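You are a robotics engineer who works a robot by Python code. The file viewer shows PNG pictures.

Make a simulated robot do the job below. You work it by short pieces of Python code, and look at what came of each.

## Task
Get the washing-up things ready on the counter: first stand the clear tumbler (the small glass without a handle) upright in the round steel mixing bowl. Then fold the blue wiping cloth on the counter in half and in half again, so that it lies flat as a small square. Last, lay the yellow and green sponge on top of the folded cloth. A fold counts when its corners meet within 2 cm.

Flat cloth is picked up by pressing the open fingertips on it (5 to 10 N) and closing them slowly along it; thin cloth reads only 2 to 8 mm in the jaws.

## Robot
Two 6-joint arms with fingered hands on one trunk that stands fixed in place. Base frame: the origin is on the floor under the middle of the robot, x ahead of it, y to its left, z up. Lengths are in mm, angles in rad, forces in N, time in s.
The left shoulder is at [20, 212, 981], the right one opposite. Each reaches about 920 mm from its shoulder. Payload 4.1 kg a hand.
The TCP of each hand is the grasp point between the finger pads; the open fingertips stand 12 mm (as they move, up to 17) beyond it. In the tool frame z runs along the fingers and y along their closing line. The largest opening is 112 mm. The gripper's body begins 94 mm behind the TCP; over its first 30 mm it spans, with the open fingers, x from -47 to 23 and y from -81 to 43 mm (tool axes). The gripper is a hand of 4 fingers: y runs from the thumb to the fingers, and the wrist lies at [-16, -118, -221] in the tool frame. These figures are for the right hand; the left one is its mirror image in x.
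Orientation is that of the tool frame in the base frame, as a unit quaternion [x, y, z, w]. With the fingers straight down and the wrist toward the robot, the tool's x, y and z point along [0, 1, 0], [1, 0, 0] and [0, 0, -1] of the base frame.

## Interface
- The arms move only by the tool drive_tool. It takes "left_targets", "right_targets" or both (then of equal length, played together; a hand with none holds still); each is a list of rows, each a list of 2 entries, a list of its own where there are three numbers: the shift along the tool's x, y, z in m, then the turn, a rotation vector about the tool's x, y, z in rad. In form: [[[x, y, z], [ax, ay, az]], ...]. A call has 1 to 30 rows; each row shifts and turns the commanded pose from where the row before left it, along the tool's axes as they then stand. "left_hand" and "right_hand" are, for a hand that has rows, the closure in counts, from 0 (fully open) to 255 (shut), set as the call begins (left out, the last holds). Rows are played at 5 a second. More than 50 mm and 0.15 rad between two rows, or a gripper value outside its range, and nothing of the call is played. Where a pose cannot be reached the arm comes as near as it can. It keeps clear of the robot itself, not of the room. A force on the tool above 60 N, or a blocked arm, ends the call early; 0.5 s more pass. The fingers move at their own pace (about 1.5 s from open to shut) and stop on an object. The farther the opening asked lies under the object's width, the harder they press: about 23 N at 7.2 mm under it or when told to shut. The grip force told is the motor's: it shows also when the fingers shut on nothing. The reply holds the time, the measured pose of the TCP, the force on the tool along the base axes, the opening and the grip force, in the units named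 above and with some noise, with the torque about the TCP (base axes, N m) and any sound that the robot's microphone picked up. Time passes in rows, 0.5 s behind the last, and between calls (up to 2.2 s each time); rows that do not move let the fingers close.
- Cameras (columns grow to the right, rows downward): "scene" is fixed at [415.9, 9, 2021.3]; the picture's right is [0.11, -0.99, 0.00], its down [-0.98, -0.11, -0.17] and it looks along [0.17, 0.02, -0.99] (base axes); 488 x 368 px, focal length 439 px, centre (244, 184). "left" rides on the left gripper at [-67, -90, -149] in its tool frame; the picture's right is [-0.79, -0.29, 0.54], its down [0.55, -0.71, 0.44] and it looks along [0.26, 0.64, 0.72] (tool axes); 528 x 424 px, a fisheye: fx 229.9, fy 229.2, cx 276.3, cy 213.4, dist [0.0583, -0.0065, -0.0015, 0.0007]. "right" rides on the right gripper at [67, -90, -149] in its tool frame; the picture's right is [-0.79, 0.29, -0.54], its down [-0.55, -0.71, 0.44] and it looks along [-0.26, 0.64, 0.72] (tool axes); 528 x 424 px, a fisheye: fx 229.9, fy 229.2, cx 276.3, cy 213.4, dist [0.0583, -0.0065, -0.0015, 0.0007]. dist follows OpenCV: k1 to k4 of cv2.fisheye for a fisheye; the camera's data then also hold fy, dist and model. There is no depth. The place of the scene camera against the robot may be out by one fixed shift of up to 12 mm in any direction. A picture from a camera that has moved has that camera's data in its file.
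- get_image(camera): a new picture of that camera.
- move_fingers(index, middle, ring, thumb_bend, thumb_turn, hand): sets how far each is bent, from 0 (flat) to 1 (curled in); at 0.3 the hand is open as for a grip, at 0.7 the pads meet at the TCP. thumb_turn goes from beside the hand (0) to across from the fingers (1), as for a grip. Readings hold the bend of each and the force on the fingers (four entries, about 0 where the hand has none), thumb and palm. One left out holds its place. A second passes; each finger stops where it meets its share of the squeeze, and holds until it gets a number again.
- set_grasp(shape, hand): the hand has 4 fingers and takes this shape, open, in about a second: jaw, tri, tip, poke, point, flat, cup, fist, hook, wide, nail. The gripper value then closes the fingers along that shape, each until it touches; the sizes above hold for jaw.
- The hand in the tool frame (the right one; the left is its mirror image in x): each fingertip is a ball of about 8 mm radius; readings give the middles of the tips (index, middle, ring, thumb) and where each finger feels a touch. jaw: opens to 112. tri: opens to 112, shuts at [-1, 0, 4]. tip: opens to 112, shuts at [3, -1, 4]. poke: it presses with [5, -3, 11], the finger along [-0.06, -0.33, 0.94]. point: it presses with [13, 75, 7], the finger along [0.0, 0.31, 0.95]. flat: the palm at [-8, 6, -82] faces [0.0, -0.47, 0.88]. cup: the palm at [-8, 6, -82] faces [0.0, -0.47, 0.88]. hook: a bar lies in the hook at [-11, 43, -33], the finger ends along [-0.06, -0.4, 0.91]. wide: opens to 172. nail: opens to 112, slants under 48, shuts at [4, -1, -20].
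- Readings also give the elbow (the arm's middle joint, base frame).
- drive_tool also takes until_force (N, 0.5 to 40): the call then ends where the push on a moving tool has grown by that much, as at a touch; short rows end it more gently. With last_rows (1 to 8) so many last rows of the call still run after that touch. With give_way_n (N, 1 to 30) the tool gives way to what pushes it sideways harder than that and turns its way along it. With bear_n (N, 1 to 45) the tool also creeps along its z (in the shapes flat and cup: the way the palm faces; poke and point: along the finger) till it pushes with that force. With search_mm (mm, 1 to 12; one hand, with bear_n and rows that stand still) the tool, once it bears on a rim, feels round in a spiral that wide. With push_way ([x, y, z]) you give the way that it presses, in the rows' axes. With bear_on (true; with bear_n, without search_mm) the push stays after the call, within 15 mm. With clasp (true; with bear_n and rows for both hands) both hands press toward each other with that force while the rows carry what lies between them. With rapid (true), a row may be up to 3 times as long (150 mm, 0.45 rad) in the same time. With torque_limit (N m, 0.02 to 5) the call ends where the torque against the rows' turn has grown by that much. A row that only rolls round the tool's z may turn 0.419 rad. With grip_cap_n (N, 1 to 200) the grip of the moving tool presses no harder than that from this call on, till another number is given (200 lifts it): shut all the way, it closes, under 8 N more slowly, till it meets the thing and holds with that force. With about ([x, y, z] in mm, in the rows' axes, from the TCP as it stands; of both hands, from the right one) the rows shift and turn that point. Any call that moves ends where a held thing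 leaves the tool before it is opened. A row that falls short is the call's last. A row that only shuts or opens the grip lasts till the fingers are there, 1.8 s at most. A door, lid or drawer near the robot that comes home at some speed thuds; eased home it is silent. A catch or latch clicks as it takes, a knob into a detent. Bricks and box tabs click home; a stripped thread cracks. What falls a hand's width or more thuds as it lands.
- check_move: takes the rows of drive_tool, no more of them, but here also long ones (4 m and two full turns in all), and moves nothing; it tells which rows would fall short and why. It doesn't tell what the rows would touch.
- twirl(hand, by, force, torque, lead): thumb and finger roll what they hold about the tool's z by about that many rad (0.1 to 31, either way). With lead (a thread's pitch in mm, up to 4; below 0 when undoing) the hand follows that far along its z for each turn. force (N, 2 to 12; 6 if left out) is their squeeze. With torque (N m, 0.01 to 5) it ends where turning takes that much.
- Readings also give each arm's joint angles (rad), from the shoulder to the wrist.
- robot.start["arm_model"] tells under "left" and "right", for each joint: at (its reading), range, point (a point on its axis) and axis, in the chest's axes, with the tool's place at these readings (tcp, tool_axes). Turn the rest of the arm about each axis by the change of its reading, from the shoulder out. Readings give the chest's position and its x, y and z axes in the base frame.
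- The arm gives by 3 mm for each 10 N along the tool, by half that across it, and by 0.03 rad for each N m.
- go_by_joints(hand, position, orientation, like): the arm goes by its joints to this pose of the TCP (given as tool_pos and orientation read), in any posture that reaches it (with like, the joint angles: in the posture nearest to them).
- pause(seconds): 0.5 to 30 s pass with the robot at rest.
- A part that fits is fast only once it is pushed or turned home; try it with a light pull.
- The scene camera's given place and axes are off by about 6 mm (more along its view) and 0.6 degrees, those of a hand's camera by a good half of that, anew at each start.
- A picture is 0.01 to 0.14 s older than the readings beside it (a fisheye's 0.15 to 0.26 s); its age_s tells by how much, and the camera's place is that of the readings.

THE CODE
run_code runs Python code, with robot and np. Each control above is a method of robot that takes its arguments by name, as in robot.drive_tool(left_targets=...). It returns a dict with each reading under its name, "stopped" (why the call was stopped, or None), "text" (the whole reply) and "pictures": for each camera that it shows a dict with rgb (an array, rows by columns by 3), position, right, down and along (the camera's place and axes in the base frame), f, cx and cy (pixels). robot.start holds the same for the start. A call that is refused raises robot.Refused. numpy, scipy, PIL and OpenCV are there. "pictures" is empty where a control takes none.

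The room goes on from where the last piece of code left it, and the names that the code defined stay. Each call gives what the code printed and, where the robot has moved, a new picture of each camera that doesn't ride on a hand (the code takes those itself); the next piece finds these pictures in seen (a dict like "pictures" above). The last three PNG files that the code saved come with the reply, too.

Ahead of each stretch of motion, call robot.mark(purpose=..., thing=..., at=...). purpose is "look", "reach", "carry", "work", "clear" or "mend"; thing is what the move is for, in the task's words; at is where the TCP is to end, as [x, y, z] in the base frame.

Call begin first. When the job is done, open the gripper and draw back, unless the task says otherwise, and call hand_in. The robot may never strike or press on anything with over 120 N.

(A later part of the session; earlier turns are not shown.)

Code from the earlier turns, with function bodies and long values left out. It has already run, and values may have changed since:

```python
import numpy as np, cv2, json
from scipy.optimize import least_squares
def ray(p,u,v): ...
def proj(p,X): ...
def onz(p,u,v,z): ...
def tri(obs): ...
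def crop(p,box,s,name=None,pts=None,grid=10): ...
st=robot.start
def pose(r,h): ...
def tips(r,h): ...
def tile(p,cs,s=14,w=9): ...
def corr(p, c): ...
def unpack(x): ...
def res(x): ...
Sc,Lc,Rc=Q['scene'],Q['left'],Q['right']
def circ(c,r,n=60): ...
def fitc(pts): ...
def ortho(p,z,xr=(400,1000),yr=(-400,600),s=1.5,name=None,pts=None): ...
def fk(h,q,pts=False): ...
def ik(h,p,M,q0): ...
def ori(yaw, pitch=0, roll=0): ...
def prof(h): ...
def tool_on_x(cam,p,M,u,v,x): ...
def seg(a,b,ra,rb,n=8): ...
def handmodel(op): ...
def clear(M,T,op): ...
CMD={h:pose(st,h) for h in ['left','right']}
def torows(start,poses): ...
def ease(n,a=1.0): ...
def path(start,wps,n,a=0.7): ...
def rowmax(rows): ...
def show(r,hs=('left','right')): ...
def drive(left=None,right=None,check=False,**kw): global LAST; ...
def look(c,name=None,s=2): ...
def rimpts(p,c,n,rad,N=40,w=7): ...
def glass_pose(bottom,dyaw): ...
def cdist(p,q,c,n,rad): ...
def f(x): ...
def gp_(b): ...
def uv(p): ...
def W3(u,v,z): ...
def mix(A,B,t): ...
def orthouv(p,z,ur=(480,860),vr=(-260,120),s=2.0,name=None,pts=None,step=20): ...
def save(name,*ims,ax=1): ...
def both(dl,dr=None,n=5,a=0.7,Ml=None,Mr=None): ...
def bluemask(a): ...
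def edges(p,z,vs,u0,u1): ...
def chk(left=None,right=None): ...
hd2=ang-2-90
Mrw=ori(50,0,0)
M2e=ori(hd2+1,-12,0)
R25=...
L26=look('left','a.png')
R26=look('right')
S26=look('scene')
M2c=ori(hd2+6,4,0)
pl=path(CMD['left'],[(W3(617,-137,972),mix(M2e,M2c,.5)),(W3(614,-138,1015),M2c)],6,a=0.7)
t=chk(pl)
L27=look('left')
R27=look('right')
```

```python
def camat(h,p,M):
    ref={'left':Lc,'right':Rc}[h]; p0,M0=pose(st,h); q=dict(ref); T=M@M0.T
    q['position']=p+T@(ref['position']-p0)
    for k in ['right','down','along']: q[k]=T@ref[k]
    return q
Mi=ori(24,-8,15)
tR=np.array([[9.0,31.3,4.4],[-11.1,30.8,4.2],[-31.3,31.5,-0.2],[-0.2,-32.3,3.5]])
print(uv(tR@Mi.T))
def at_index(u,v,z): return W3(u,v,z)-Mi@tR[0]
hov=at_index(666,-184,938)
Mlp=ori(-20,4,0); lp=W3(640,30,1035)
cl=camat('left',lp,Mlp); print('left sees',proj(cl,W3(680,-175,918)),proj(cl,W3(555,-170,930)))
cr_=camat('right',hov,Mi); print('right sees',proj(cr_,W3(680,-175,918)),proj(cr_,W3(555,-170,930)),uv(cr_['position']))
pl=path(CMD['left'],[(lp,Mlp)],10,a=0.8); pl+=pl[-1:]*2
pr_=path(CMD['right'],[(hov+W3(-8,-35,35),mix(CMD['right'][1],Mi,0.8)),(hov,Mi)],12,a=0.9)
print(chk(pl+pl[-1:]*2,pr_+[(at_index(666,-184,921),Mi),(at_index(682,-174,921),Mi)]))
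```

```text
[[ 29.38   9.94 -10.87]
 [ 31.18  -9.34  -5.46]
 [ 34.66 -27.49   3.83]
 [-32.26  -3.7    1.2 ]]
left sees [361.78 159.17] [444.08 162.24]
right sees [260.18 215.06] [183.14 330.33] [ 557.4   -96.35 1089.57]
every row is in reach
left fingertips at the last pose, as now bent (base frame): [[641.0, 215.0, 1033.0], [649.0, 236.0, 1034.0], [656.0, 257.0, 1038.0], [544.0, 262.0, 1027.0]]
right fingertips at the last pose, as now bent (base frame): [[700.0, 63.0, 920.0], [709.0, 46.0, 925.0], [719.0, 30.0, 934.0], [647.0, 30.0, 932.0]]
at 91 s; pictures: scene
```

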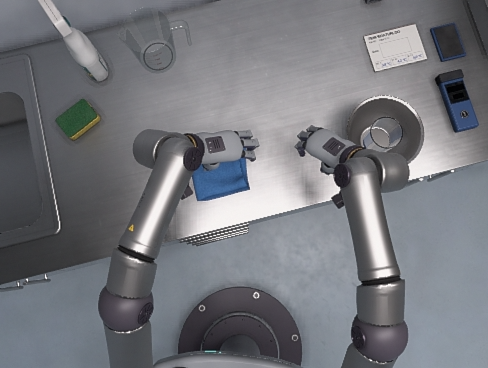

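```python
Mi=ori(30,-8,15); hov=at_index(666,-184,936)
pr_=path(CMD['right'],[(hov+W3(-8,-35,35),mix(CMD['right'][1],Mi,0.8)),(hov,Mi)],12,a=0.9)
t=chk(pl+pl[-1:]*2,pr_+[(at_index(666,-184,921),Mi),(at_index(682,-174,921),Mi)]);print(t)
if 'every row is in reach' in t:
    robot.mark(purpose='mend',thing='blue wiping cloth',at=at_index(666,-184,922).round().tolist())
    r=drive(left=pl,right=pr_)
    L28=look('left');R28=look('right','a.png');S28=look('scene')
    tt=tips(r,'right');print(uv(tt))
    save('b.png',orthouv(R28,918,ur=(630,720),vr=(-220,-130),s=9,pts=tt,step=10),orthouv(L28,918,ur=(630,720),vr=(-220,-130),s=9,pts=tt,step=10))
    orthouv(S28,922,ur=(520,740),vr=(-240,0),s=4,name='c.png')
```

```text
every row is in reach
left fingertips at the last pose, as now bent (base frame): [[641.0, 215.0, 1033.0], [649.0, 236.0, 1034.0], [656.0, 257.0, 1038.0], [544.0, 262.0, 1027.0]]
right fingertips at the last pose, as now bent (base frame): [[701.0, 63.0, 920.0], [711.0, 47.0, 925.0], [722.0, 32.0, 934.0], [651.0, 25.0, 932.0]]
left rows 12 max [24.58  0.12]
right rows 12 max [20.6   0.06]
t 94.2 stopped None
left pos [592.5, 244.6, 1033.9] cmd [ 593.7  240.9 1035. ] angerr 0.39 F [0.3, -0.4, 0.3] T [0.03, -0.02, 0.01] w 90.5 grip 0.0 ff [0.0, 0.0, 0.0, 0.0, 0.1, 0.1]
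    tips [[-10.8, 53.1, 4.9], [10.8, 53.1, 5.0], [33.4, 52.9, 0.0], [0.0, -53.9, 2.8]] bend [0.38, 0.38, 0.38, 0.38, 0.99] q [-0.14, 0.37, 0.0, 1.567, -0.253, 0.56, -0.154]
right pos [667.7, 27.2, 945.0] cmd [667.   26.1 946.9] angerr 0.53 F [0.8, 0.2, -0.3] T [-0.02, -0.02, -0.02] w 45.5 grip 0.0 ff [0.0, 0.0, 0.0, 0.0, 0.0, 0.0]
    tips [[9.3, 32.2, 3.8], [-10.9, 31.1, 5.1], [-31.3, 32.0, -0.2], [-0.2, -32.3, 3.3]] bend [0.53, 0.53, 0.53, 0.54, 1.0] q [-0.555, 1.007, 0.0, 1.045, -0.686, 0.834, 0.225]
   left joints allow a turn about the tool's z of [1.222, 0.0]
   right joints allow a turn about the tool's z of [1.222, -0.349]
[[ 667.78 -182.29  934.61]
 [ 671.06 -201.87  938.67]
 [ 676.85 -219.43  948.83]
 [ 607.21 -203.4   946.29]]
at 94 s; pictures: scene, a.png, b.png, c.png
```

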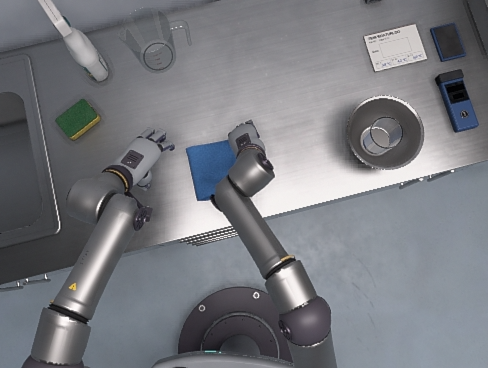

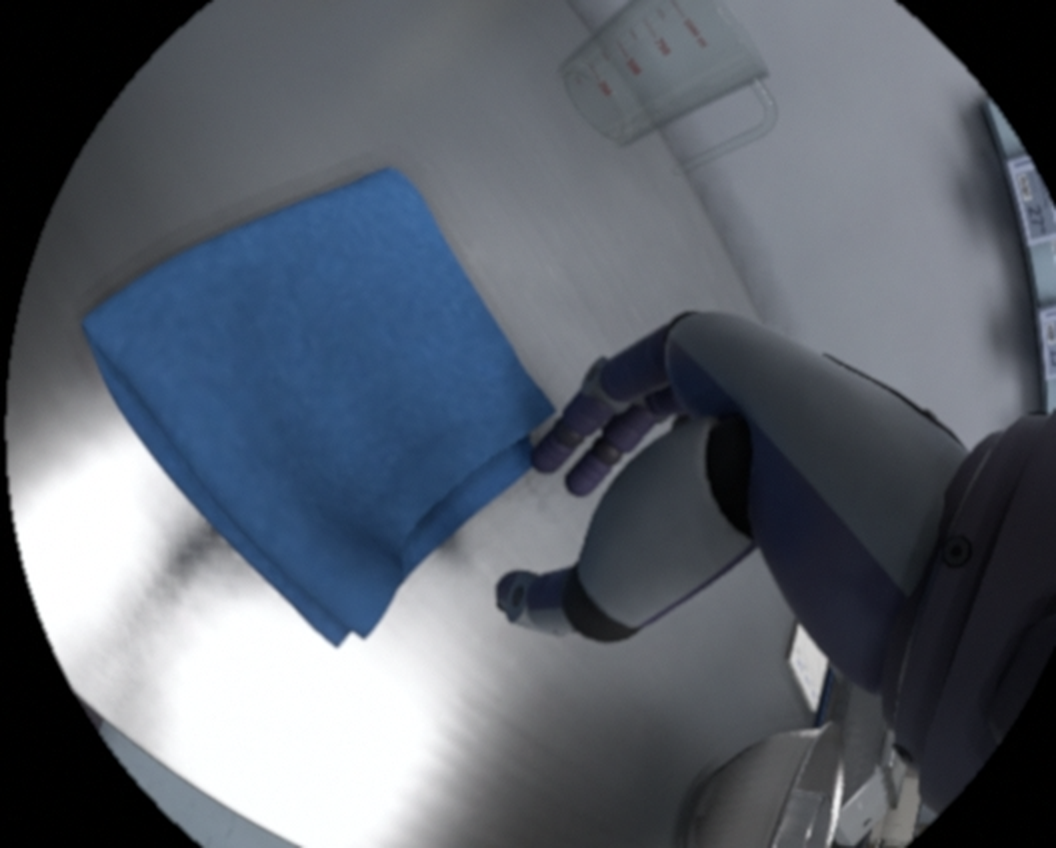

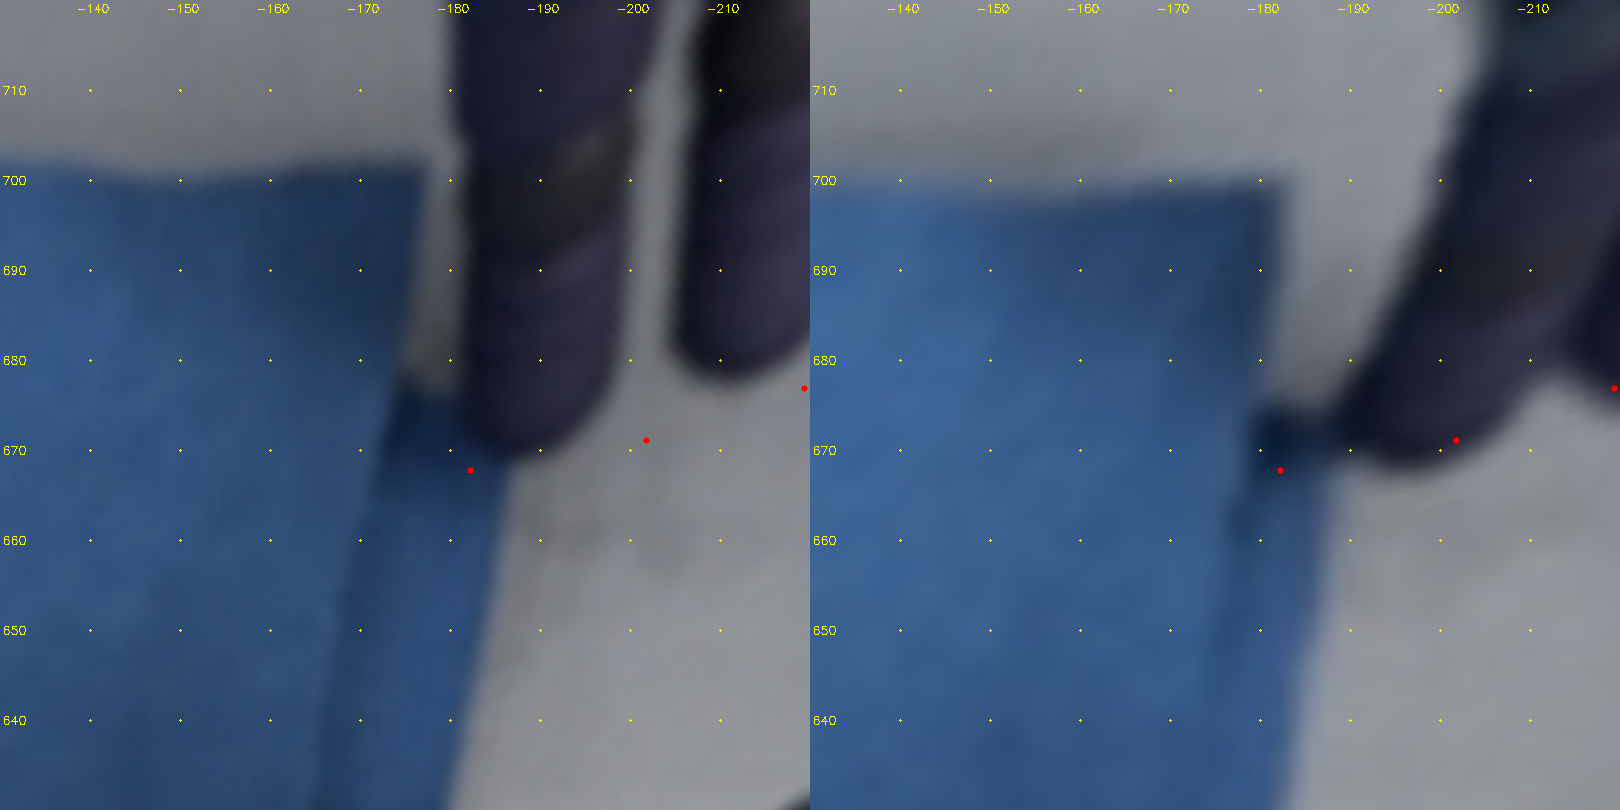

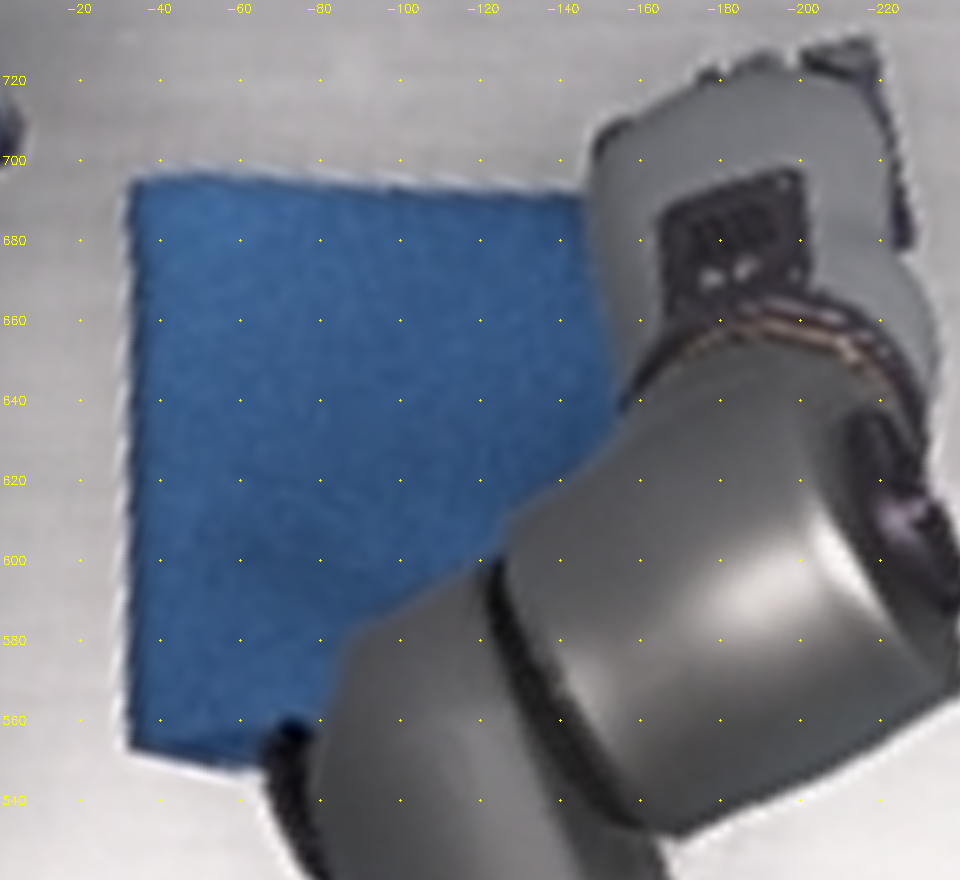

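```python
r=drive(right=path(CMD['right'],[(at_index(665,-184.3,923),Mi)],3,a=0.7))
Ra=look('right')
robot.mark(purpose='mend',thing='blue wiping cloth',at=at_index(679,-176,922).round().tolist())
pp=[CMD['right']]*2+path(CMD['right'],[(at_index(678.5,-176,923),Mi)],7,a=0.5)
r=drive(right=pp,bear_n=2.5)
L29=look('left');R29=look('right','a.png')
tt=tips(r,'right');print(uv(tt))
save('b.png',orthouv(R29,918,ur=(630,720),vr=(-220,-130),s=9,pts=tt,step=10),orthouv(L29,918,ur=(630,720),vr=(-220,-130),s=9,pts=tt,step=10))
save('c.png',orthouv(Ra,922,ur=(520,740),vr=(-230,-10),s=4),orthouv(R29,922,ur=(520,740),vr=(-230,-10),s=4))
```

```text
right rows 3 max [5.87 0.  ]
t 95.2 stopped None
right pos [667.3, 26.5, 932.2] cmd [666.2  25.5 933.9] angerr 0.53 F [-0.4, 0.4, 0.8] T [-0.02, 0.01, 0.02] w 45.5 grip 0.0 ff [0.0, 0.1, 0.1, 0.1, 0.0, 0.0]
    tips [[9.3, 32.2, 3.8], [-10.9, 31.1, 5.1], [-31.3, 32.0, -0.2], [-0.2, -32.3, 3.3]] bend [0.53, 0.53, 0.53, 0.54, 1.0] q [-0.546, 1.007, 0.0, 1.091, -0.71, 0.794, 0.257]
   right joints allow a turn about the tool's z of [1.222, -0.349]
right rows 9 max [2.9 0. ]
t 97.3 stopped None
right pos [678.0, 37.2, 929.9] cmd [676.2  37.8 933.9] angerr 0.56 F [-0.9, 0.0, 3.3] T [0.07, -0.06, -0.01] w 45.9 grip 0.0 ff [0.0, 0.0, 0.1, 0.1, 0.0, 0.1]
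    tips [[9.3, 32.2, 3.8], [-10.7, 31.0, 4.0], [-31.3, 32.0, -0.2], [-0.2, -32.3, 3.3]] bend [0.54, 0.53, 0.53, 0.54, 1.0] q [-0.553, 1.066, 0.0, 0.977, -0.681, 0.834, 0.218]
   right joints allow a turn about the tool's z of [1.047, -0.349]
[[ 680.82 -176.28  919.52]
 [ 684.05 -195.39  924.63]
 [ 689.89 -213.41  933.81]
 [ 620.24 -197.39  931.16]]
at 97 s; pictures: scene, a.png, b.png, c.png
```

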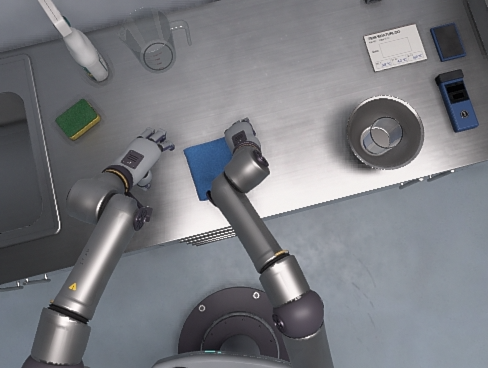

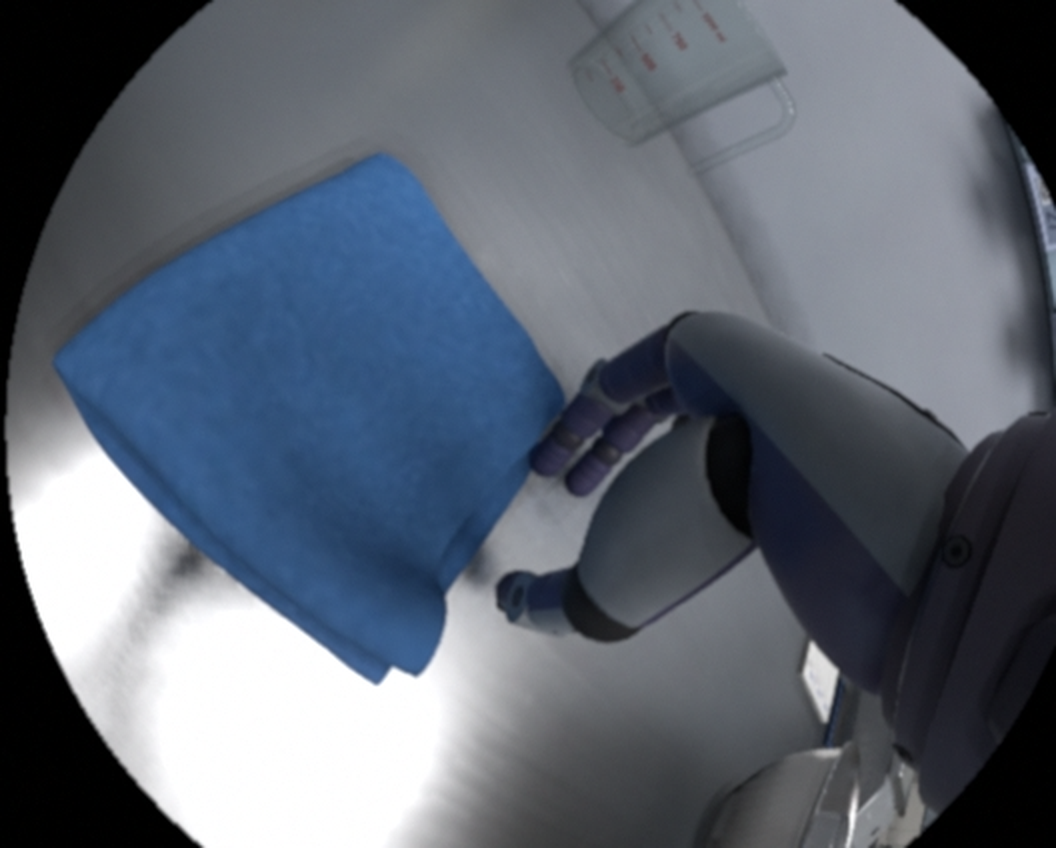

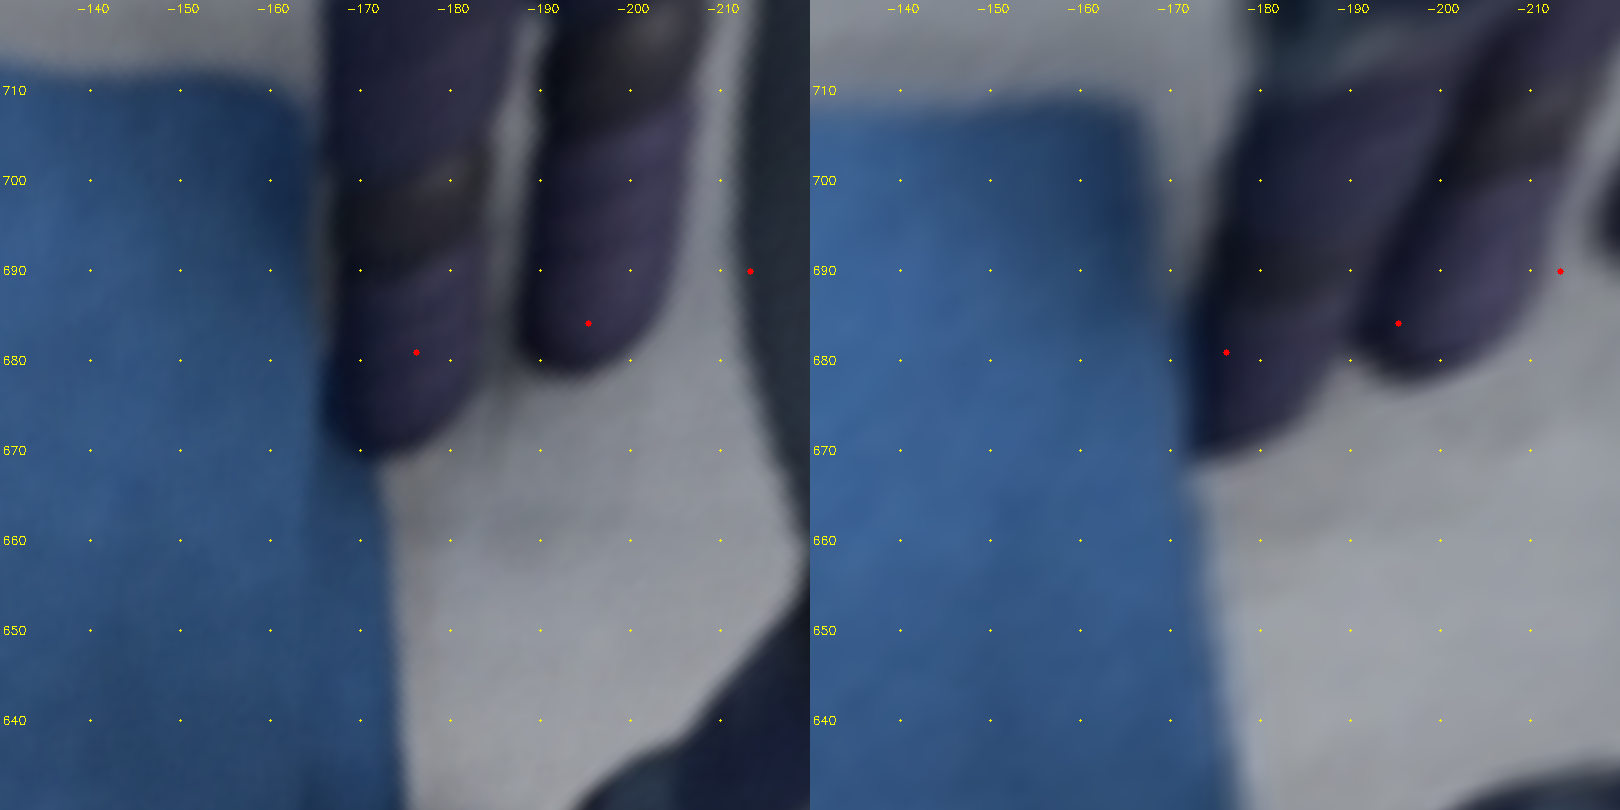

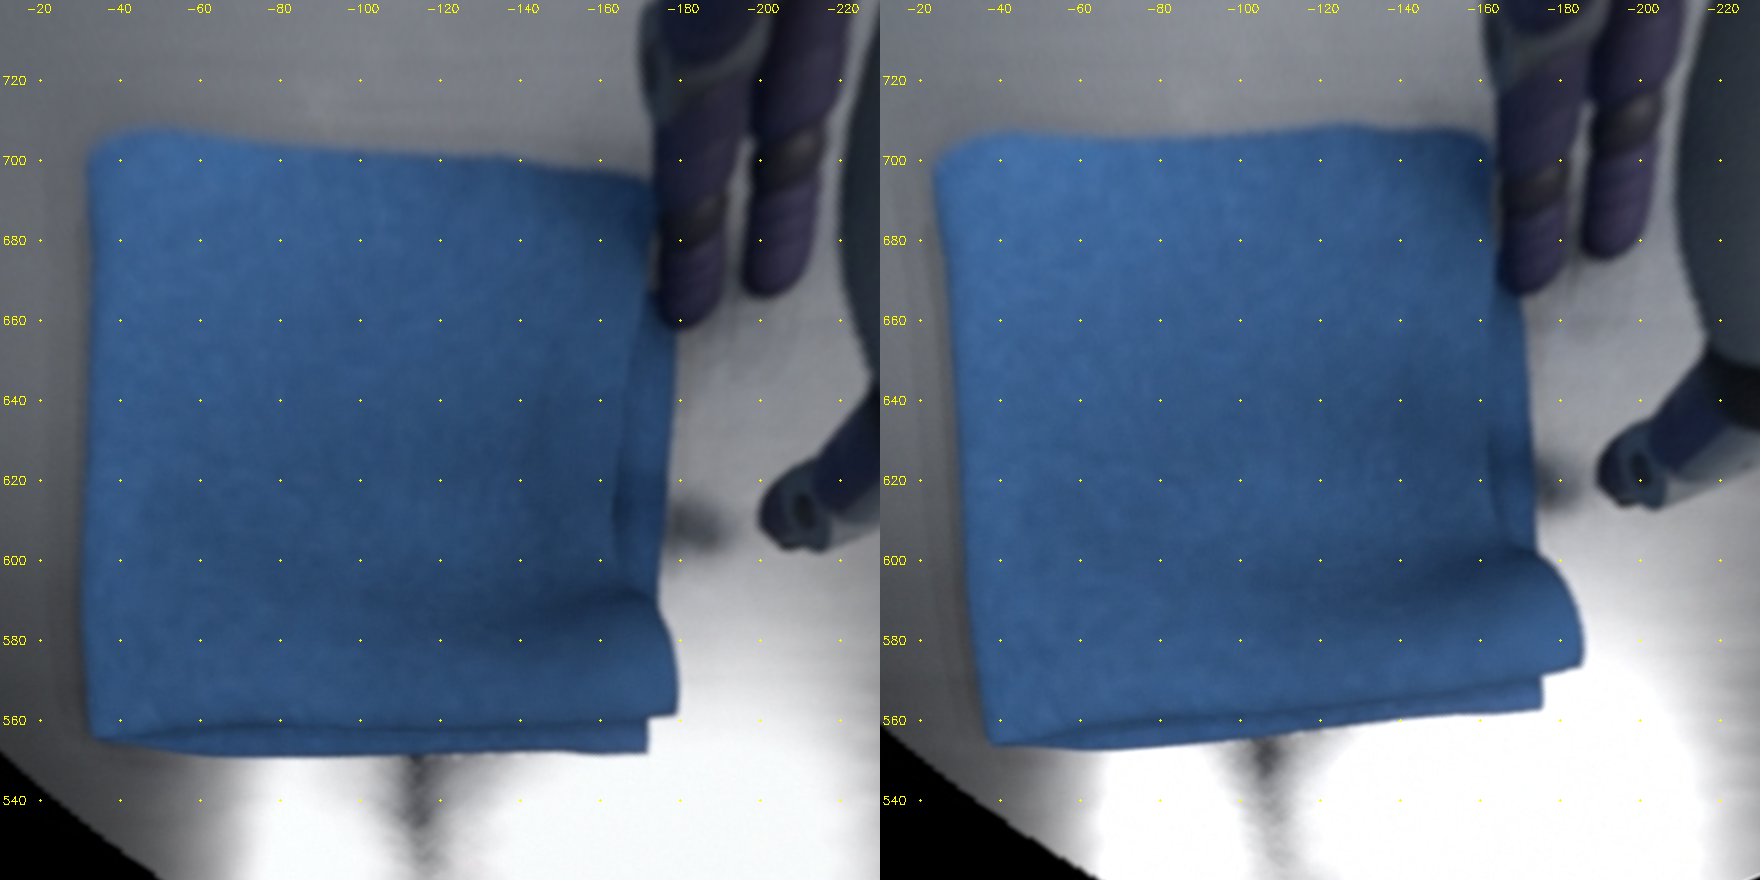

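```python
CMD['right']=(CMD['right'][0]+Mi[:,2]*3.0,Mi)
r=drive(right=path(CMD['right'],[(at_index(679,-178,930),Mi),(at_index(676,-198,945),Mi)],4,a=0.7))
L30=look('left');R30=look('right','a.png');S30=look('scene')
tt=tips(r,'right');print(uv(tt))
save('b.png',orthouv(R30,918,ur=(640,730),vr=(-210,-120),s=9,pts=tt,step=10),orthouv(L30,918,ur=(640,730),vr=(-210,-120),s=9,pts=tt,step=10))
save('c.png',orthouv(S30,922,ur=(520,740),vr=(-230,-10),s=4),orthouv(R30,922,ur=(520,740),vr=(-230,-10),s=4))
```

```text
right rows 4 max [11.94  0.  ]
t 98.6 stopped None
right pos [680.4, 16.7, 954.5] cmd [681.1  16.2 955.9] angerr 0.56 F [0.1, -0.8, -0.5] T [0.02, -0.01, -0.03] w 45.8 grip 0.1 ff [0.0, 0.0, 0.1, 0.0, 0.0, 0.0]
    tips [[8.8, 30.4, 5.4], [-10.7, 31.0, 4.0], [-31.3, 32.0, -0.2], [-0.2, -32.3, 3.3]] bend [0.53, 0.53, 0.53, 0.54, 1.0] q [-0.538, 1.04, 0.0, 0.922, -0.634, 0.894, 0.136]
   right joints allow a turn about the tool's z of [1.047, -0.175]
[[ 674.51 -197.68  942.96]
 [ 679.5  -215.52  949.23]
 [ 685.34 -233.54  958.41]
 [ 615.7  -217.53  955.76]]
at 99 s; pictures: scene, a.png, b.png, c.png
```

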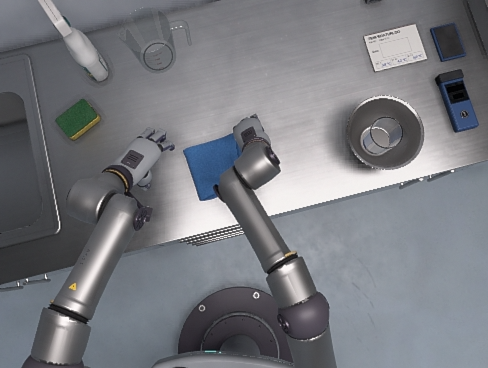

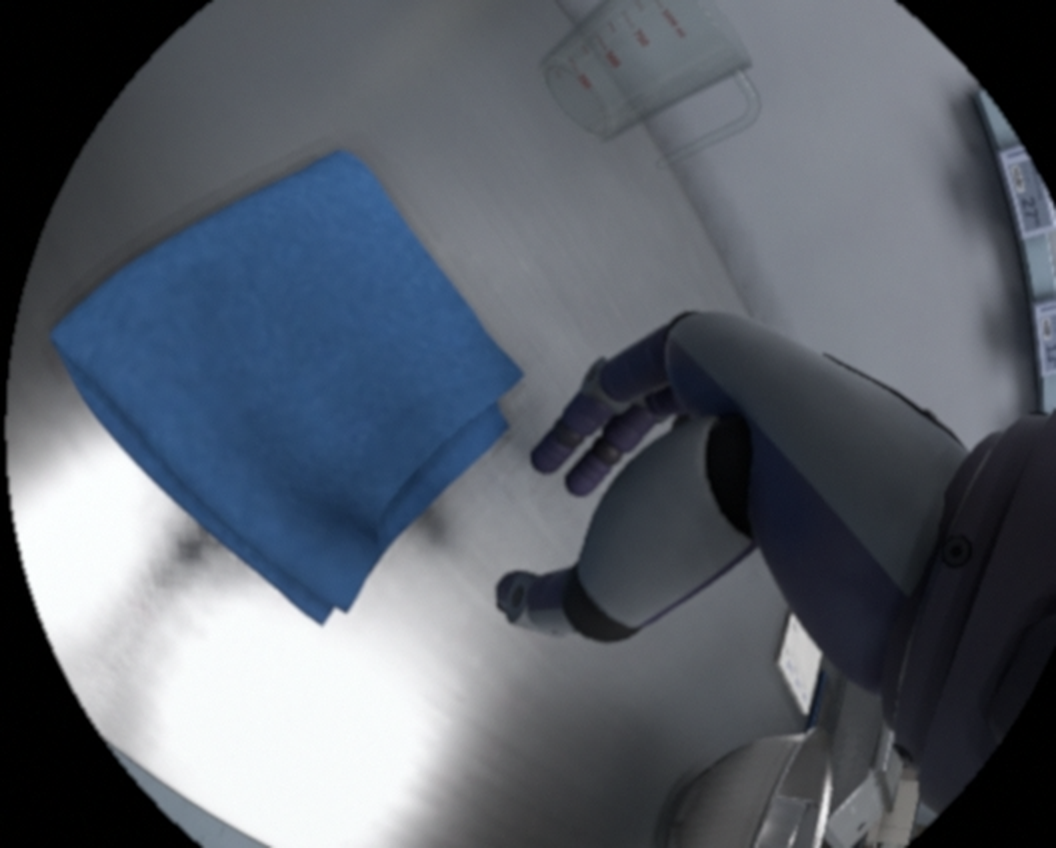

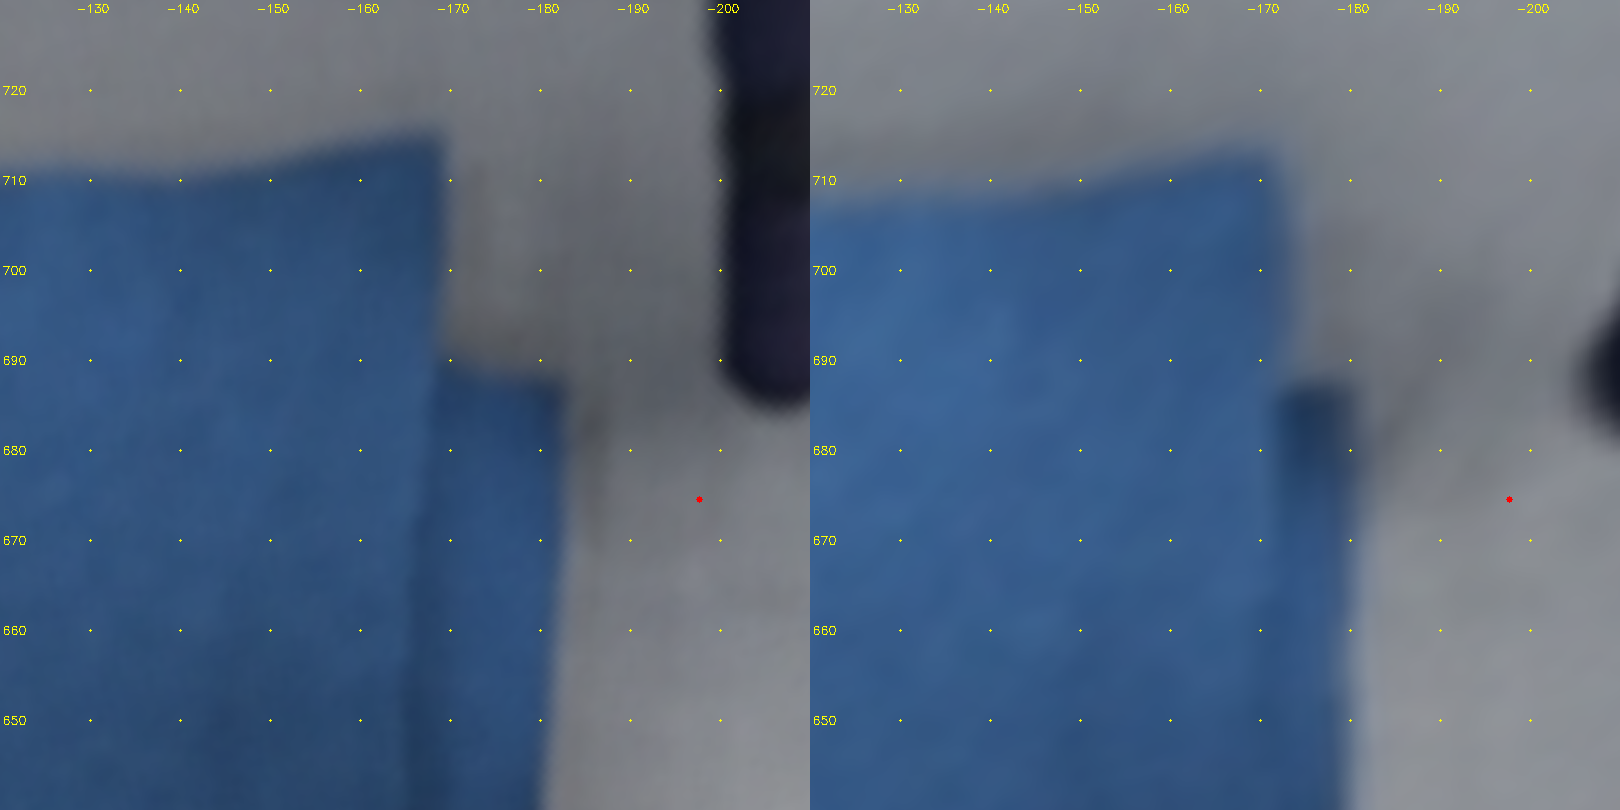

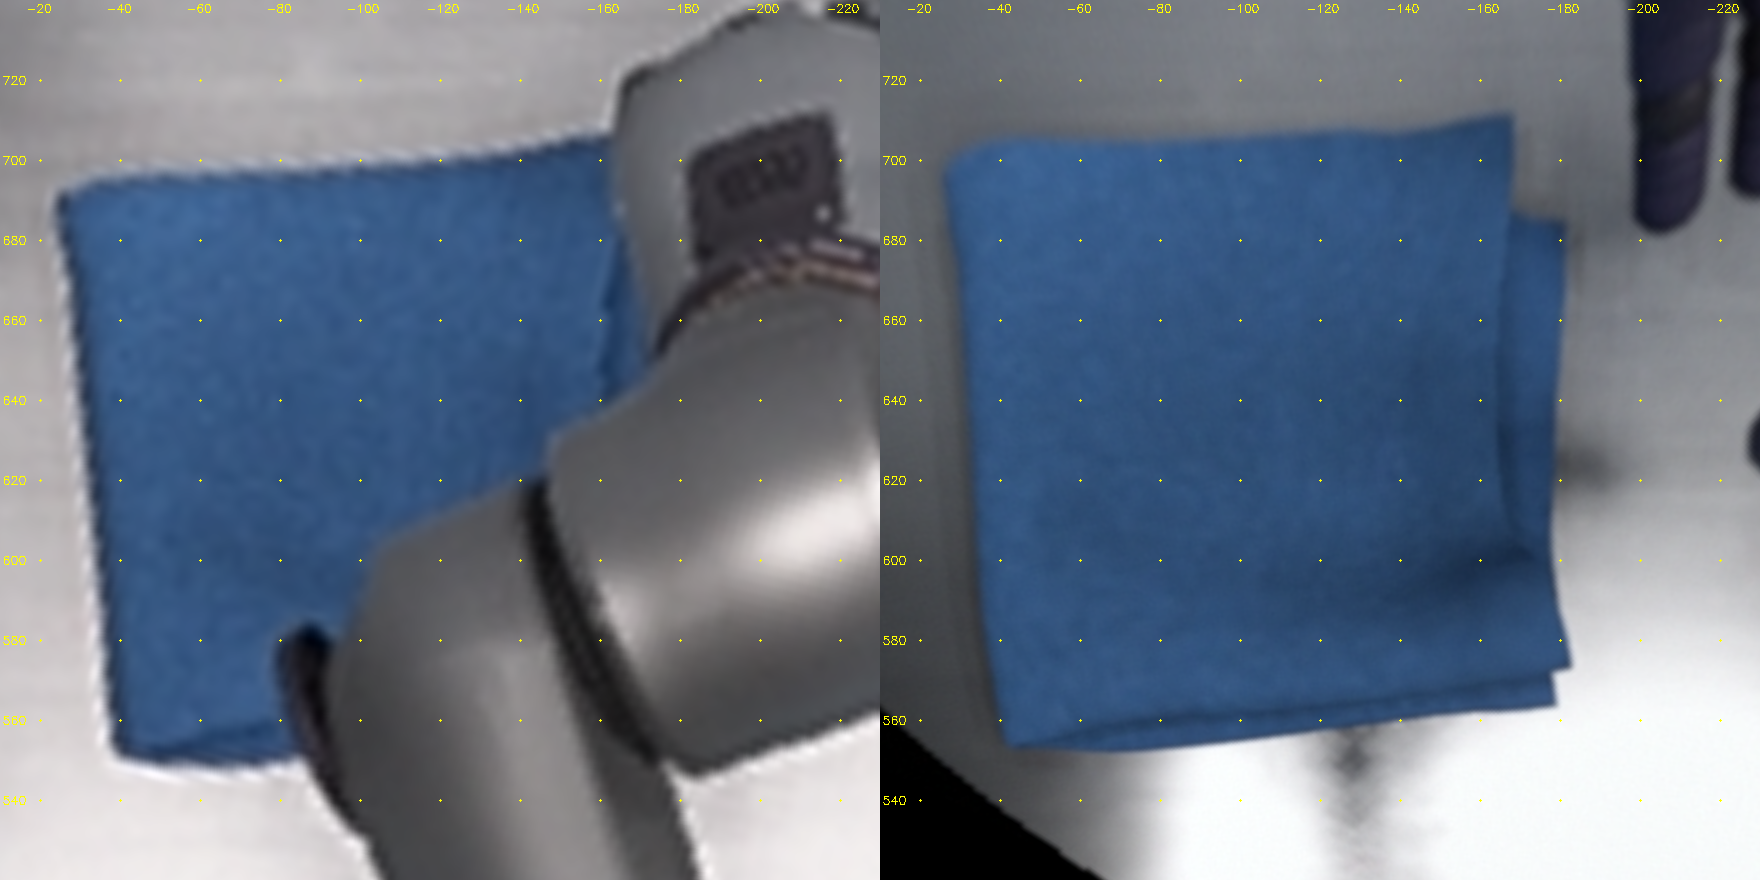

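```python
def pose_from_tips(wi,wt,ti,tt_,roll):
    d=wi-wt; hd=np.degrees(np.arctan2(d[1],d[0]))
    s=least_squares(lambda x:(ori(x[0],x[1],roll)@(ti-tt_))/np.linalg.norm(ti-tt_)-d/np.linalg.norm(d),[hd,0])
    M=ori(s.x[0],s.x[1],roll); return (wi+wt)/2-M@(ti+tt_)/2,M,s.x
ti=np.array([11,55.5,4.8]);tth=np.array([-0.2,-56.3,3.2])
print(np.linalg.norm(ti-tth))
p1,M1,x1=pose_from_tips(W3(677,-176,920.5),W3(564.5,-171,923),ti,tth,30);print(uv(p1),x1,uv(CMD['right'][0]))
hov=p1+W3(-3,-3,24)
pp=path(CMD['right'],[(p1+W3(-2,-22,30),mix(CMD['right'][1],M1,0.85)),(hov,M1)],7,a=0.8)
t=chk(right=pp+[(p1,M1),(p1+W3(8,4,0),M1)]);print(t)
if 'every row is in reach' in t:
    robot.mark(purpose='mend',thing='blue wiping cloth',at=p1.round().tolist())
    r=drive(right=pp,right_hand=38)
    L31=look('left');R31=look('right','a.png')
    tt=tips(r,'right');print(uv(tt))
    save('b.png',orthouv(R31,922,ur=(530,730),vr=(-220,-120),s=5,pts=tt,step=10),orthouv(L31,922,ur=(530,730),vr=(-220,-120),s=5,pts=tt,step=10))
    u=proj(L31,W3(620,-150,925)).astype(int);crop(L31,(u[0]-90,u[1]-70,u[0]+90,u[1]+80),6,'c.png')
```

```text
112.3709926982938
[ 620.57 -176.17  927.93] [12.31  2.3 ] [ 647.82 -210.96  955.87]
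every row is in reach
right fingertips at the last pose, as now bent (base frame): [[680.0, 59.0, 918.0], [683.0, 43.0, 929.0], [687.0, 28.0, 942.0], [620.0, 39.0, 921.0]]
right rows 7 max [11.87  0.1 ]
t 100.3 stopped None
right pos [641.9, 36.7, 949.3] cmd [642.   36.1 951.9] angerr 0.29 F [0.8, -0.3, -1.0] T [0.0, 0.0, 0.04] w 97.0 grip 0.2 ff [0.1, 0.0, 0.0, 0.1, 0.1, 0.1]
    tips [[11.5, 55.2, 5.1], [-10.9, 56.0, 5.2], [-32.7, 56.1, -0.2], [-0.1, -56.4, 2.9]] bend [0.36, 0.36, 0.36, 0.35, 0.98] q [-0.661, 0.976, 0.0, 1.395, -1.347, 0.962, 1.075]
   right joints allow a turn about the tool's z of [0.873, -1.047]
[[ 673.69 -177.9   941.29]
 [ 671.73 -197.22  952.49]
 [ 669.29 -213.17  968.11]
 [ 561.6  -173.42  944.62]]
at 100 s; pictures: scene, a.png, b.png, c.png
```

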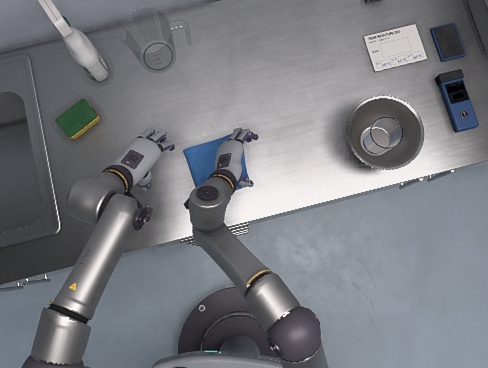

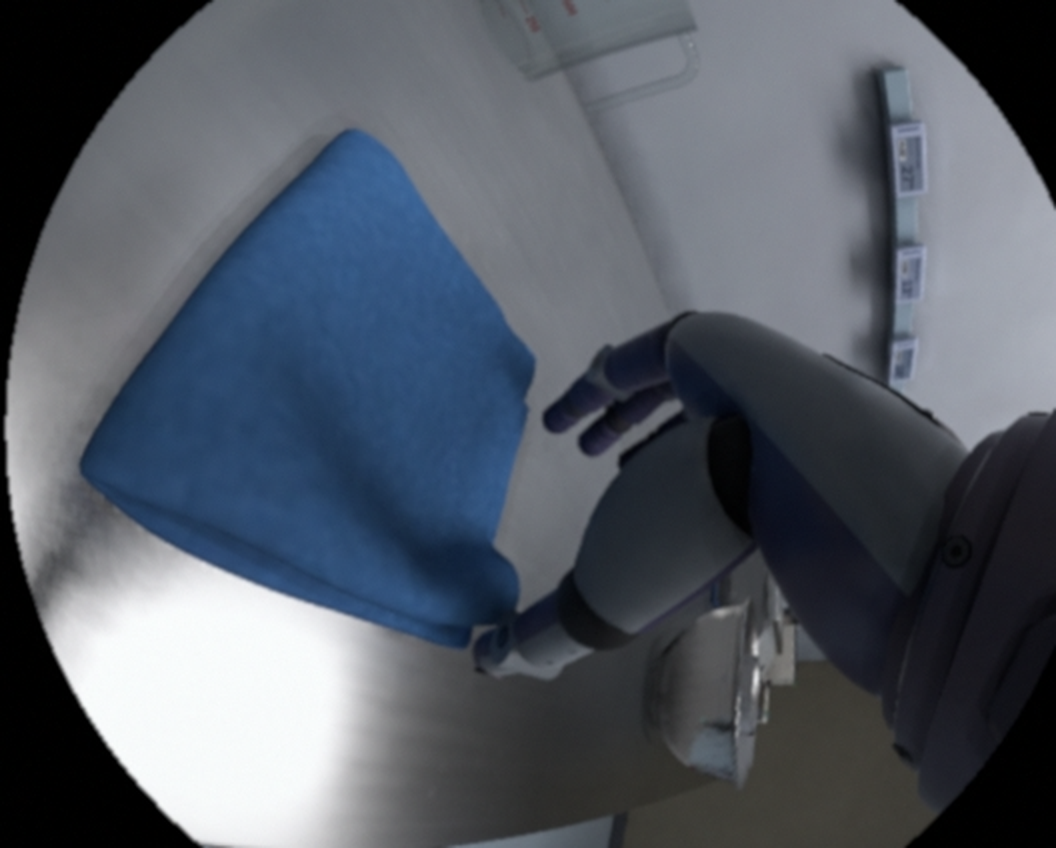

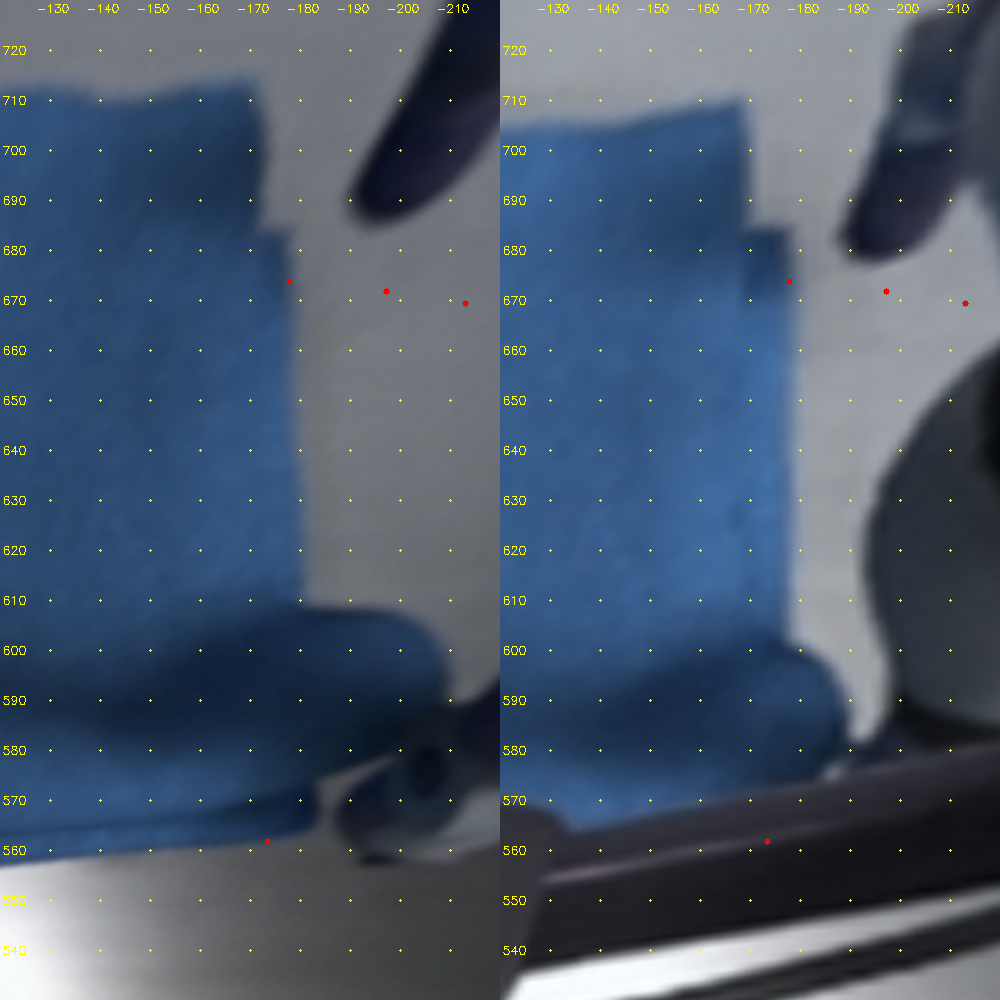

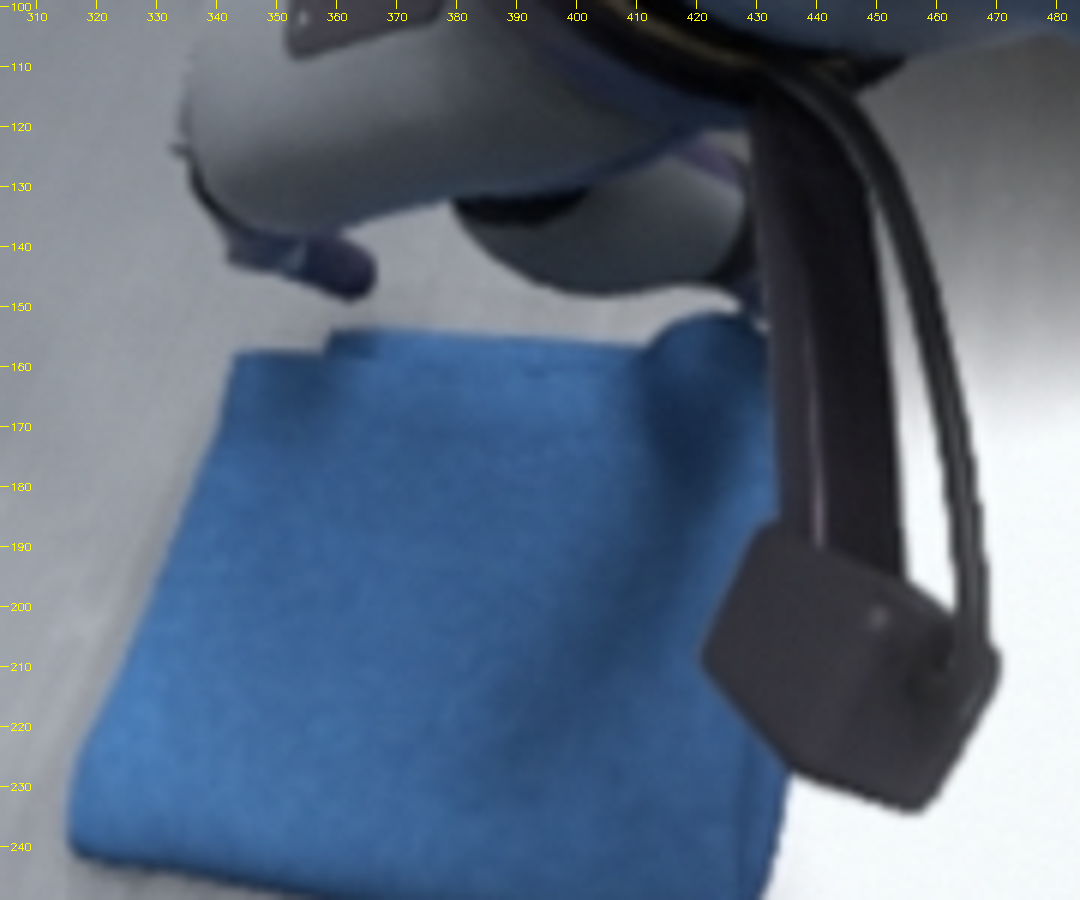

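```python
tL=np.array([[-8.3,24.8,4.5],[10.5,25.3,4.6],[30.6,25.5,-0.2],[0,-25.8,3.6]])
qL=np.array(r['left_joint angles'])
for hd,ro in [(-66,0),(-66,-4),(-62,-4),(-62,0),(-58,0),(-66,-7)]:
    M_=ori(hd,-5,ro); w=uv(tL@M_.T); p_=W3(655,-176.5,921)-M_@tL[0]
    q,e=ik('left',p_,M_,[-0.29,0.92,0,0.8,0.03,1.3,-1.0])
    print(hd,ro,uv(p_+tL@M_.T).round(1).tolist(),q.round(2),round(e,1))
```

```text
-66 0 [[655.0, -176.5, 921.0], [673.8, -175.5, 920.9], [693.9, -174.5, 925.6], [659.2, -125.7, 926.3]] [-0.25  1.14  0.    0.44  0.11  1.32 -0.95] 0.0
-66 -4 [[655.0, -176.5, 921.0], [673.7, -175.6, 922.2], [693.5, -174.8, 928.3], [659.2, -125.7, 926.9]] [-0.27  1.03  0.    0.68  0.07  1.13 -0.98] 0.0
-62 -4 [[655.0, -176.5, 921.0], [673.6, -174.3, 922.2], [693.2, -172.1, 928.3], [655.6, -125.6, 926.9]] [-0.28  0.99  0.    0.78  0.04  1.05 -0.9 ] 0.0
-62 0 [[655.0, -176.5, 921.0], [673.7, -174.2, 920.9], [693.6, -171.8, 925.6], [655.7, -125.5, 926.3]] [-0.26  1.06  0.    0.6   0.09  1.19 -0.89] 0.0
-58 0 [[655.0, -176.5, 921.0], [673.5, -172.9, 920.9], [693.2, -169.1, 925.6], [652.1, -125.6, 926.3]] [-0.27  1.01  0.    0.72  0.06  1.1  -0.82] 0.0
-66 -7 [[655.0, -176.5, 921.0], [673.7, -175.7, 923.1], [693.0, -175.0, 930.3], [659.1, -125.8, 927.3]] [-0.28  0.98  0.    0.81  0.05  1.02 -0.99] 0.0
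at 100 s; pictures: none, as the robot has not moved
```

```python
M3=ori(-63,-5,-1.5); p3=W3(655,-176.5,921)-M3@tL[0]
hov=p3+W3(0,0,24)
pr_=path(CMD['right'],[(W3(605,-215,985),mix(CMD['right'][1],Mrw,0.4)),(W3(570,-335,1010),Mrw)],10,a=0.8); pr_+=pr_[-1:]*7
pl=[CMD['left']]*4+path(CMD['left'],[(hov+W3(-4,35,40),mix(CMD['left'][1],M3,0.85)),(hov,M3)],13,a=0.8)
t=chk(pl+[(p3,M3)],pr_+pr_[-1:]);print(t)
if 'every row is in reach' in t:
    robot.mark(purpose='mend',thing='blue wiping cloth',at=p3.round().tolist())
    r=drive(left=pl,right=pr_,left_hand=177,right_hand=150)
    L32=look('left','a.png');R32=look('right')
    tt=tips(r,'left');print(uv(tt))
    save('b.png',orthouv(R32,918,ur=(600,730),vr=(-220,-100),s=7,pts=tt,step=10),orthouv(L32,918,ur=(600,730),vr=(-220,-100),s=7,pts=tt,step=10))
    crop(R32,(110,70,270,190),8,'c.png')
```

```text
every row is in reach
left fingertips at the last pose, as now bent (base frame): [[688.0, 28.0, 917.0], [708.0, 38.0, 918.0], [727.0, 48.0, 923.0], [649.0, 128.0, 928.0]]
right fingertips at the last pose, as now bent (base frame): [[677.0, -76.0, 1002.0], [694.0, -90.0, 1002.0], [711.0, -104.0, 1008.0], [614.0, -169.0, 1005.0]]
left rows 17 max [21.92  0.09]
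right rows 17 max [26.31  0.13]
t 104.3 stopped None
left pos [673.1, 78.7, 950.5] cmd [672.7  76.4 951.9] angerr 0.37 F [1.3, -0.2, -0.7] T [0.01, -0.06, 0.01] w 34.8 grip 0.0 ff [0.0, 0.0, 0.0, 0.0, 0.0, 0.0]
    tips [[-7.7, 26.0, 4.0], [10.6, 24.5, 4.0], [31.3, 25.0, 0.3], [0.1, -25.1, 2.6]] bend [0.58, 0.58, 0.58, 0.58, 1.0] q [-0.269, 1.065, 0.0, 0.525, 0.075, 1.258, -0.895]
right pos [648.9, -126.8, 1006.8] cmd [ 648.9 -126.6 1010. ] angerr 0.6 F [-0.1, -0.7, 0.3] T [0.03, 0.0, 0.0] w 45.7 grip 0.1 ff [0.1, 0.0, 0.1, 0.1, 0.0, 0.0]
    tips [[8.6, 29.8, 5.0], [-11.1, 31.3, 4.0], [-30.6, 30.9, -0.3], [0.5, -32.3, 2.8]] bend [0.54, 0.54, 0.53, 0.53, 1.0] q [-0.232, 0.768, 0.0, 0.932, 0.082, 1.019, -0.749]
   left joints allow a turn about the tool's z of [0.0, -2.094]
   right joints allow a turn about the tool's z of [2.094, -0.349]
[[ 656.99 -175.7   944.13]
 [ 674.91 -171.75  944.67]
 [ 695.44 -169.77  948.78]
 [ 657.73 -124.33  950.05]]
at 104 s; pictures: scene, a.png, b.png, c.png
```

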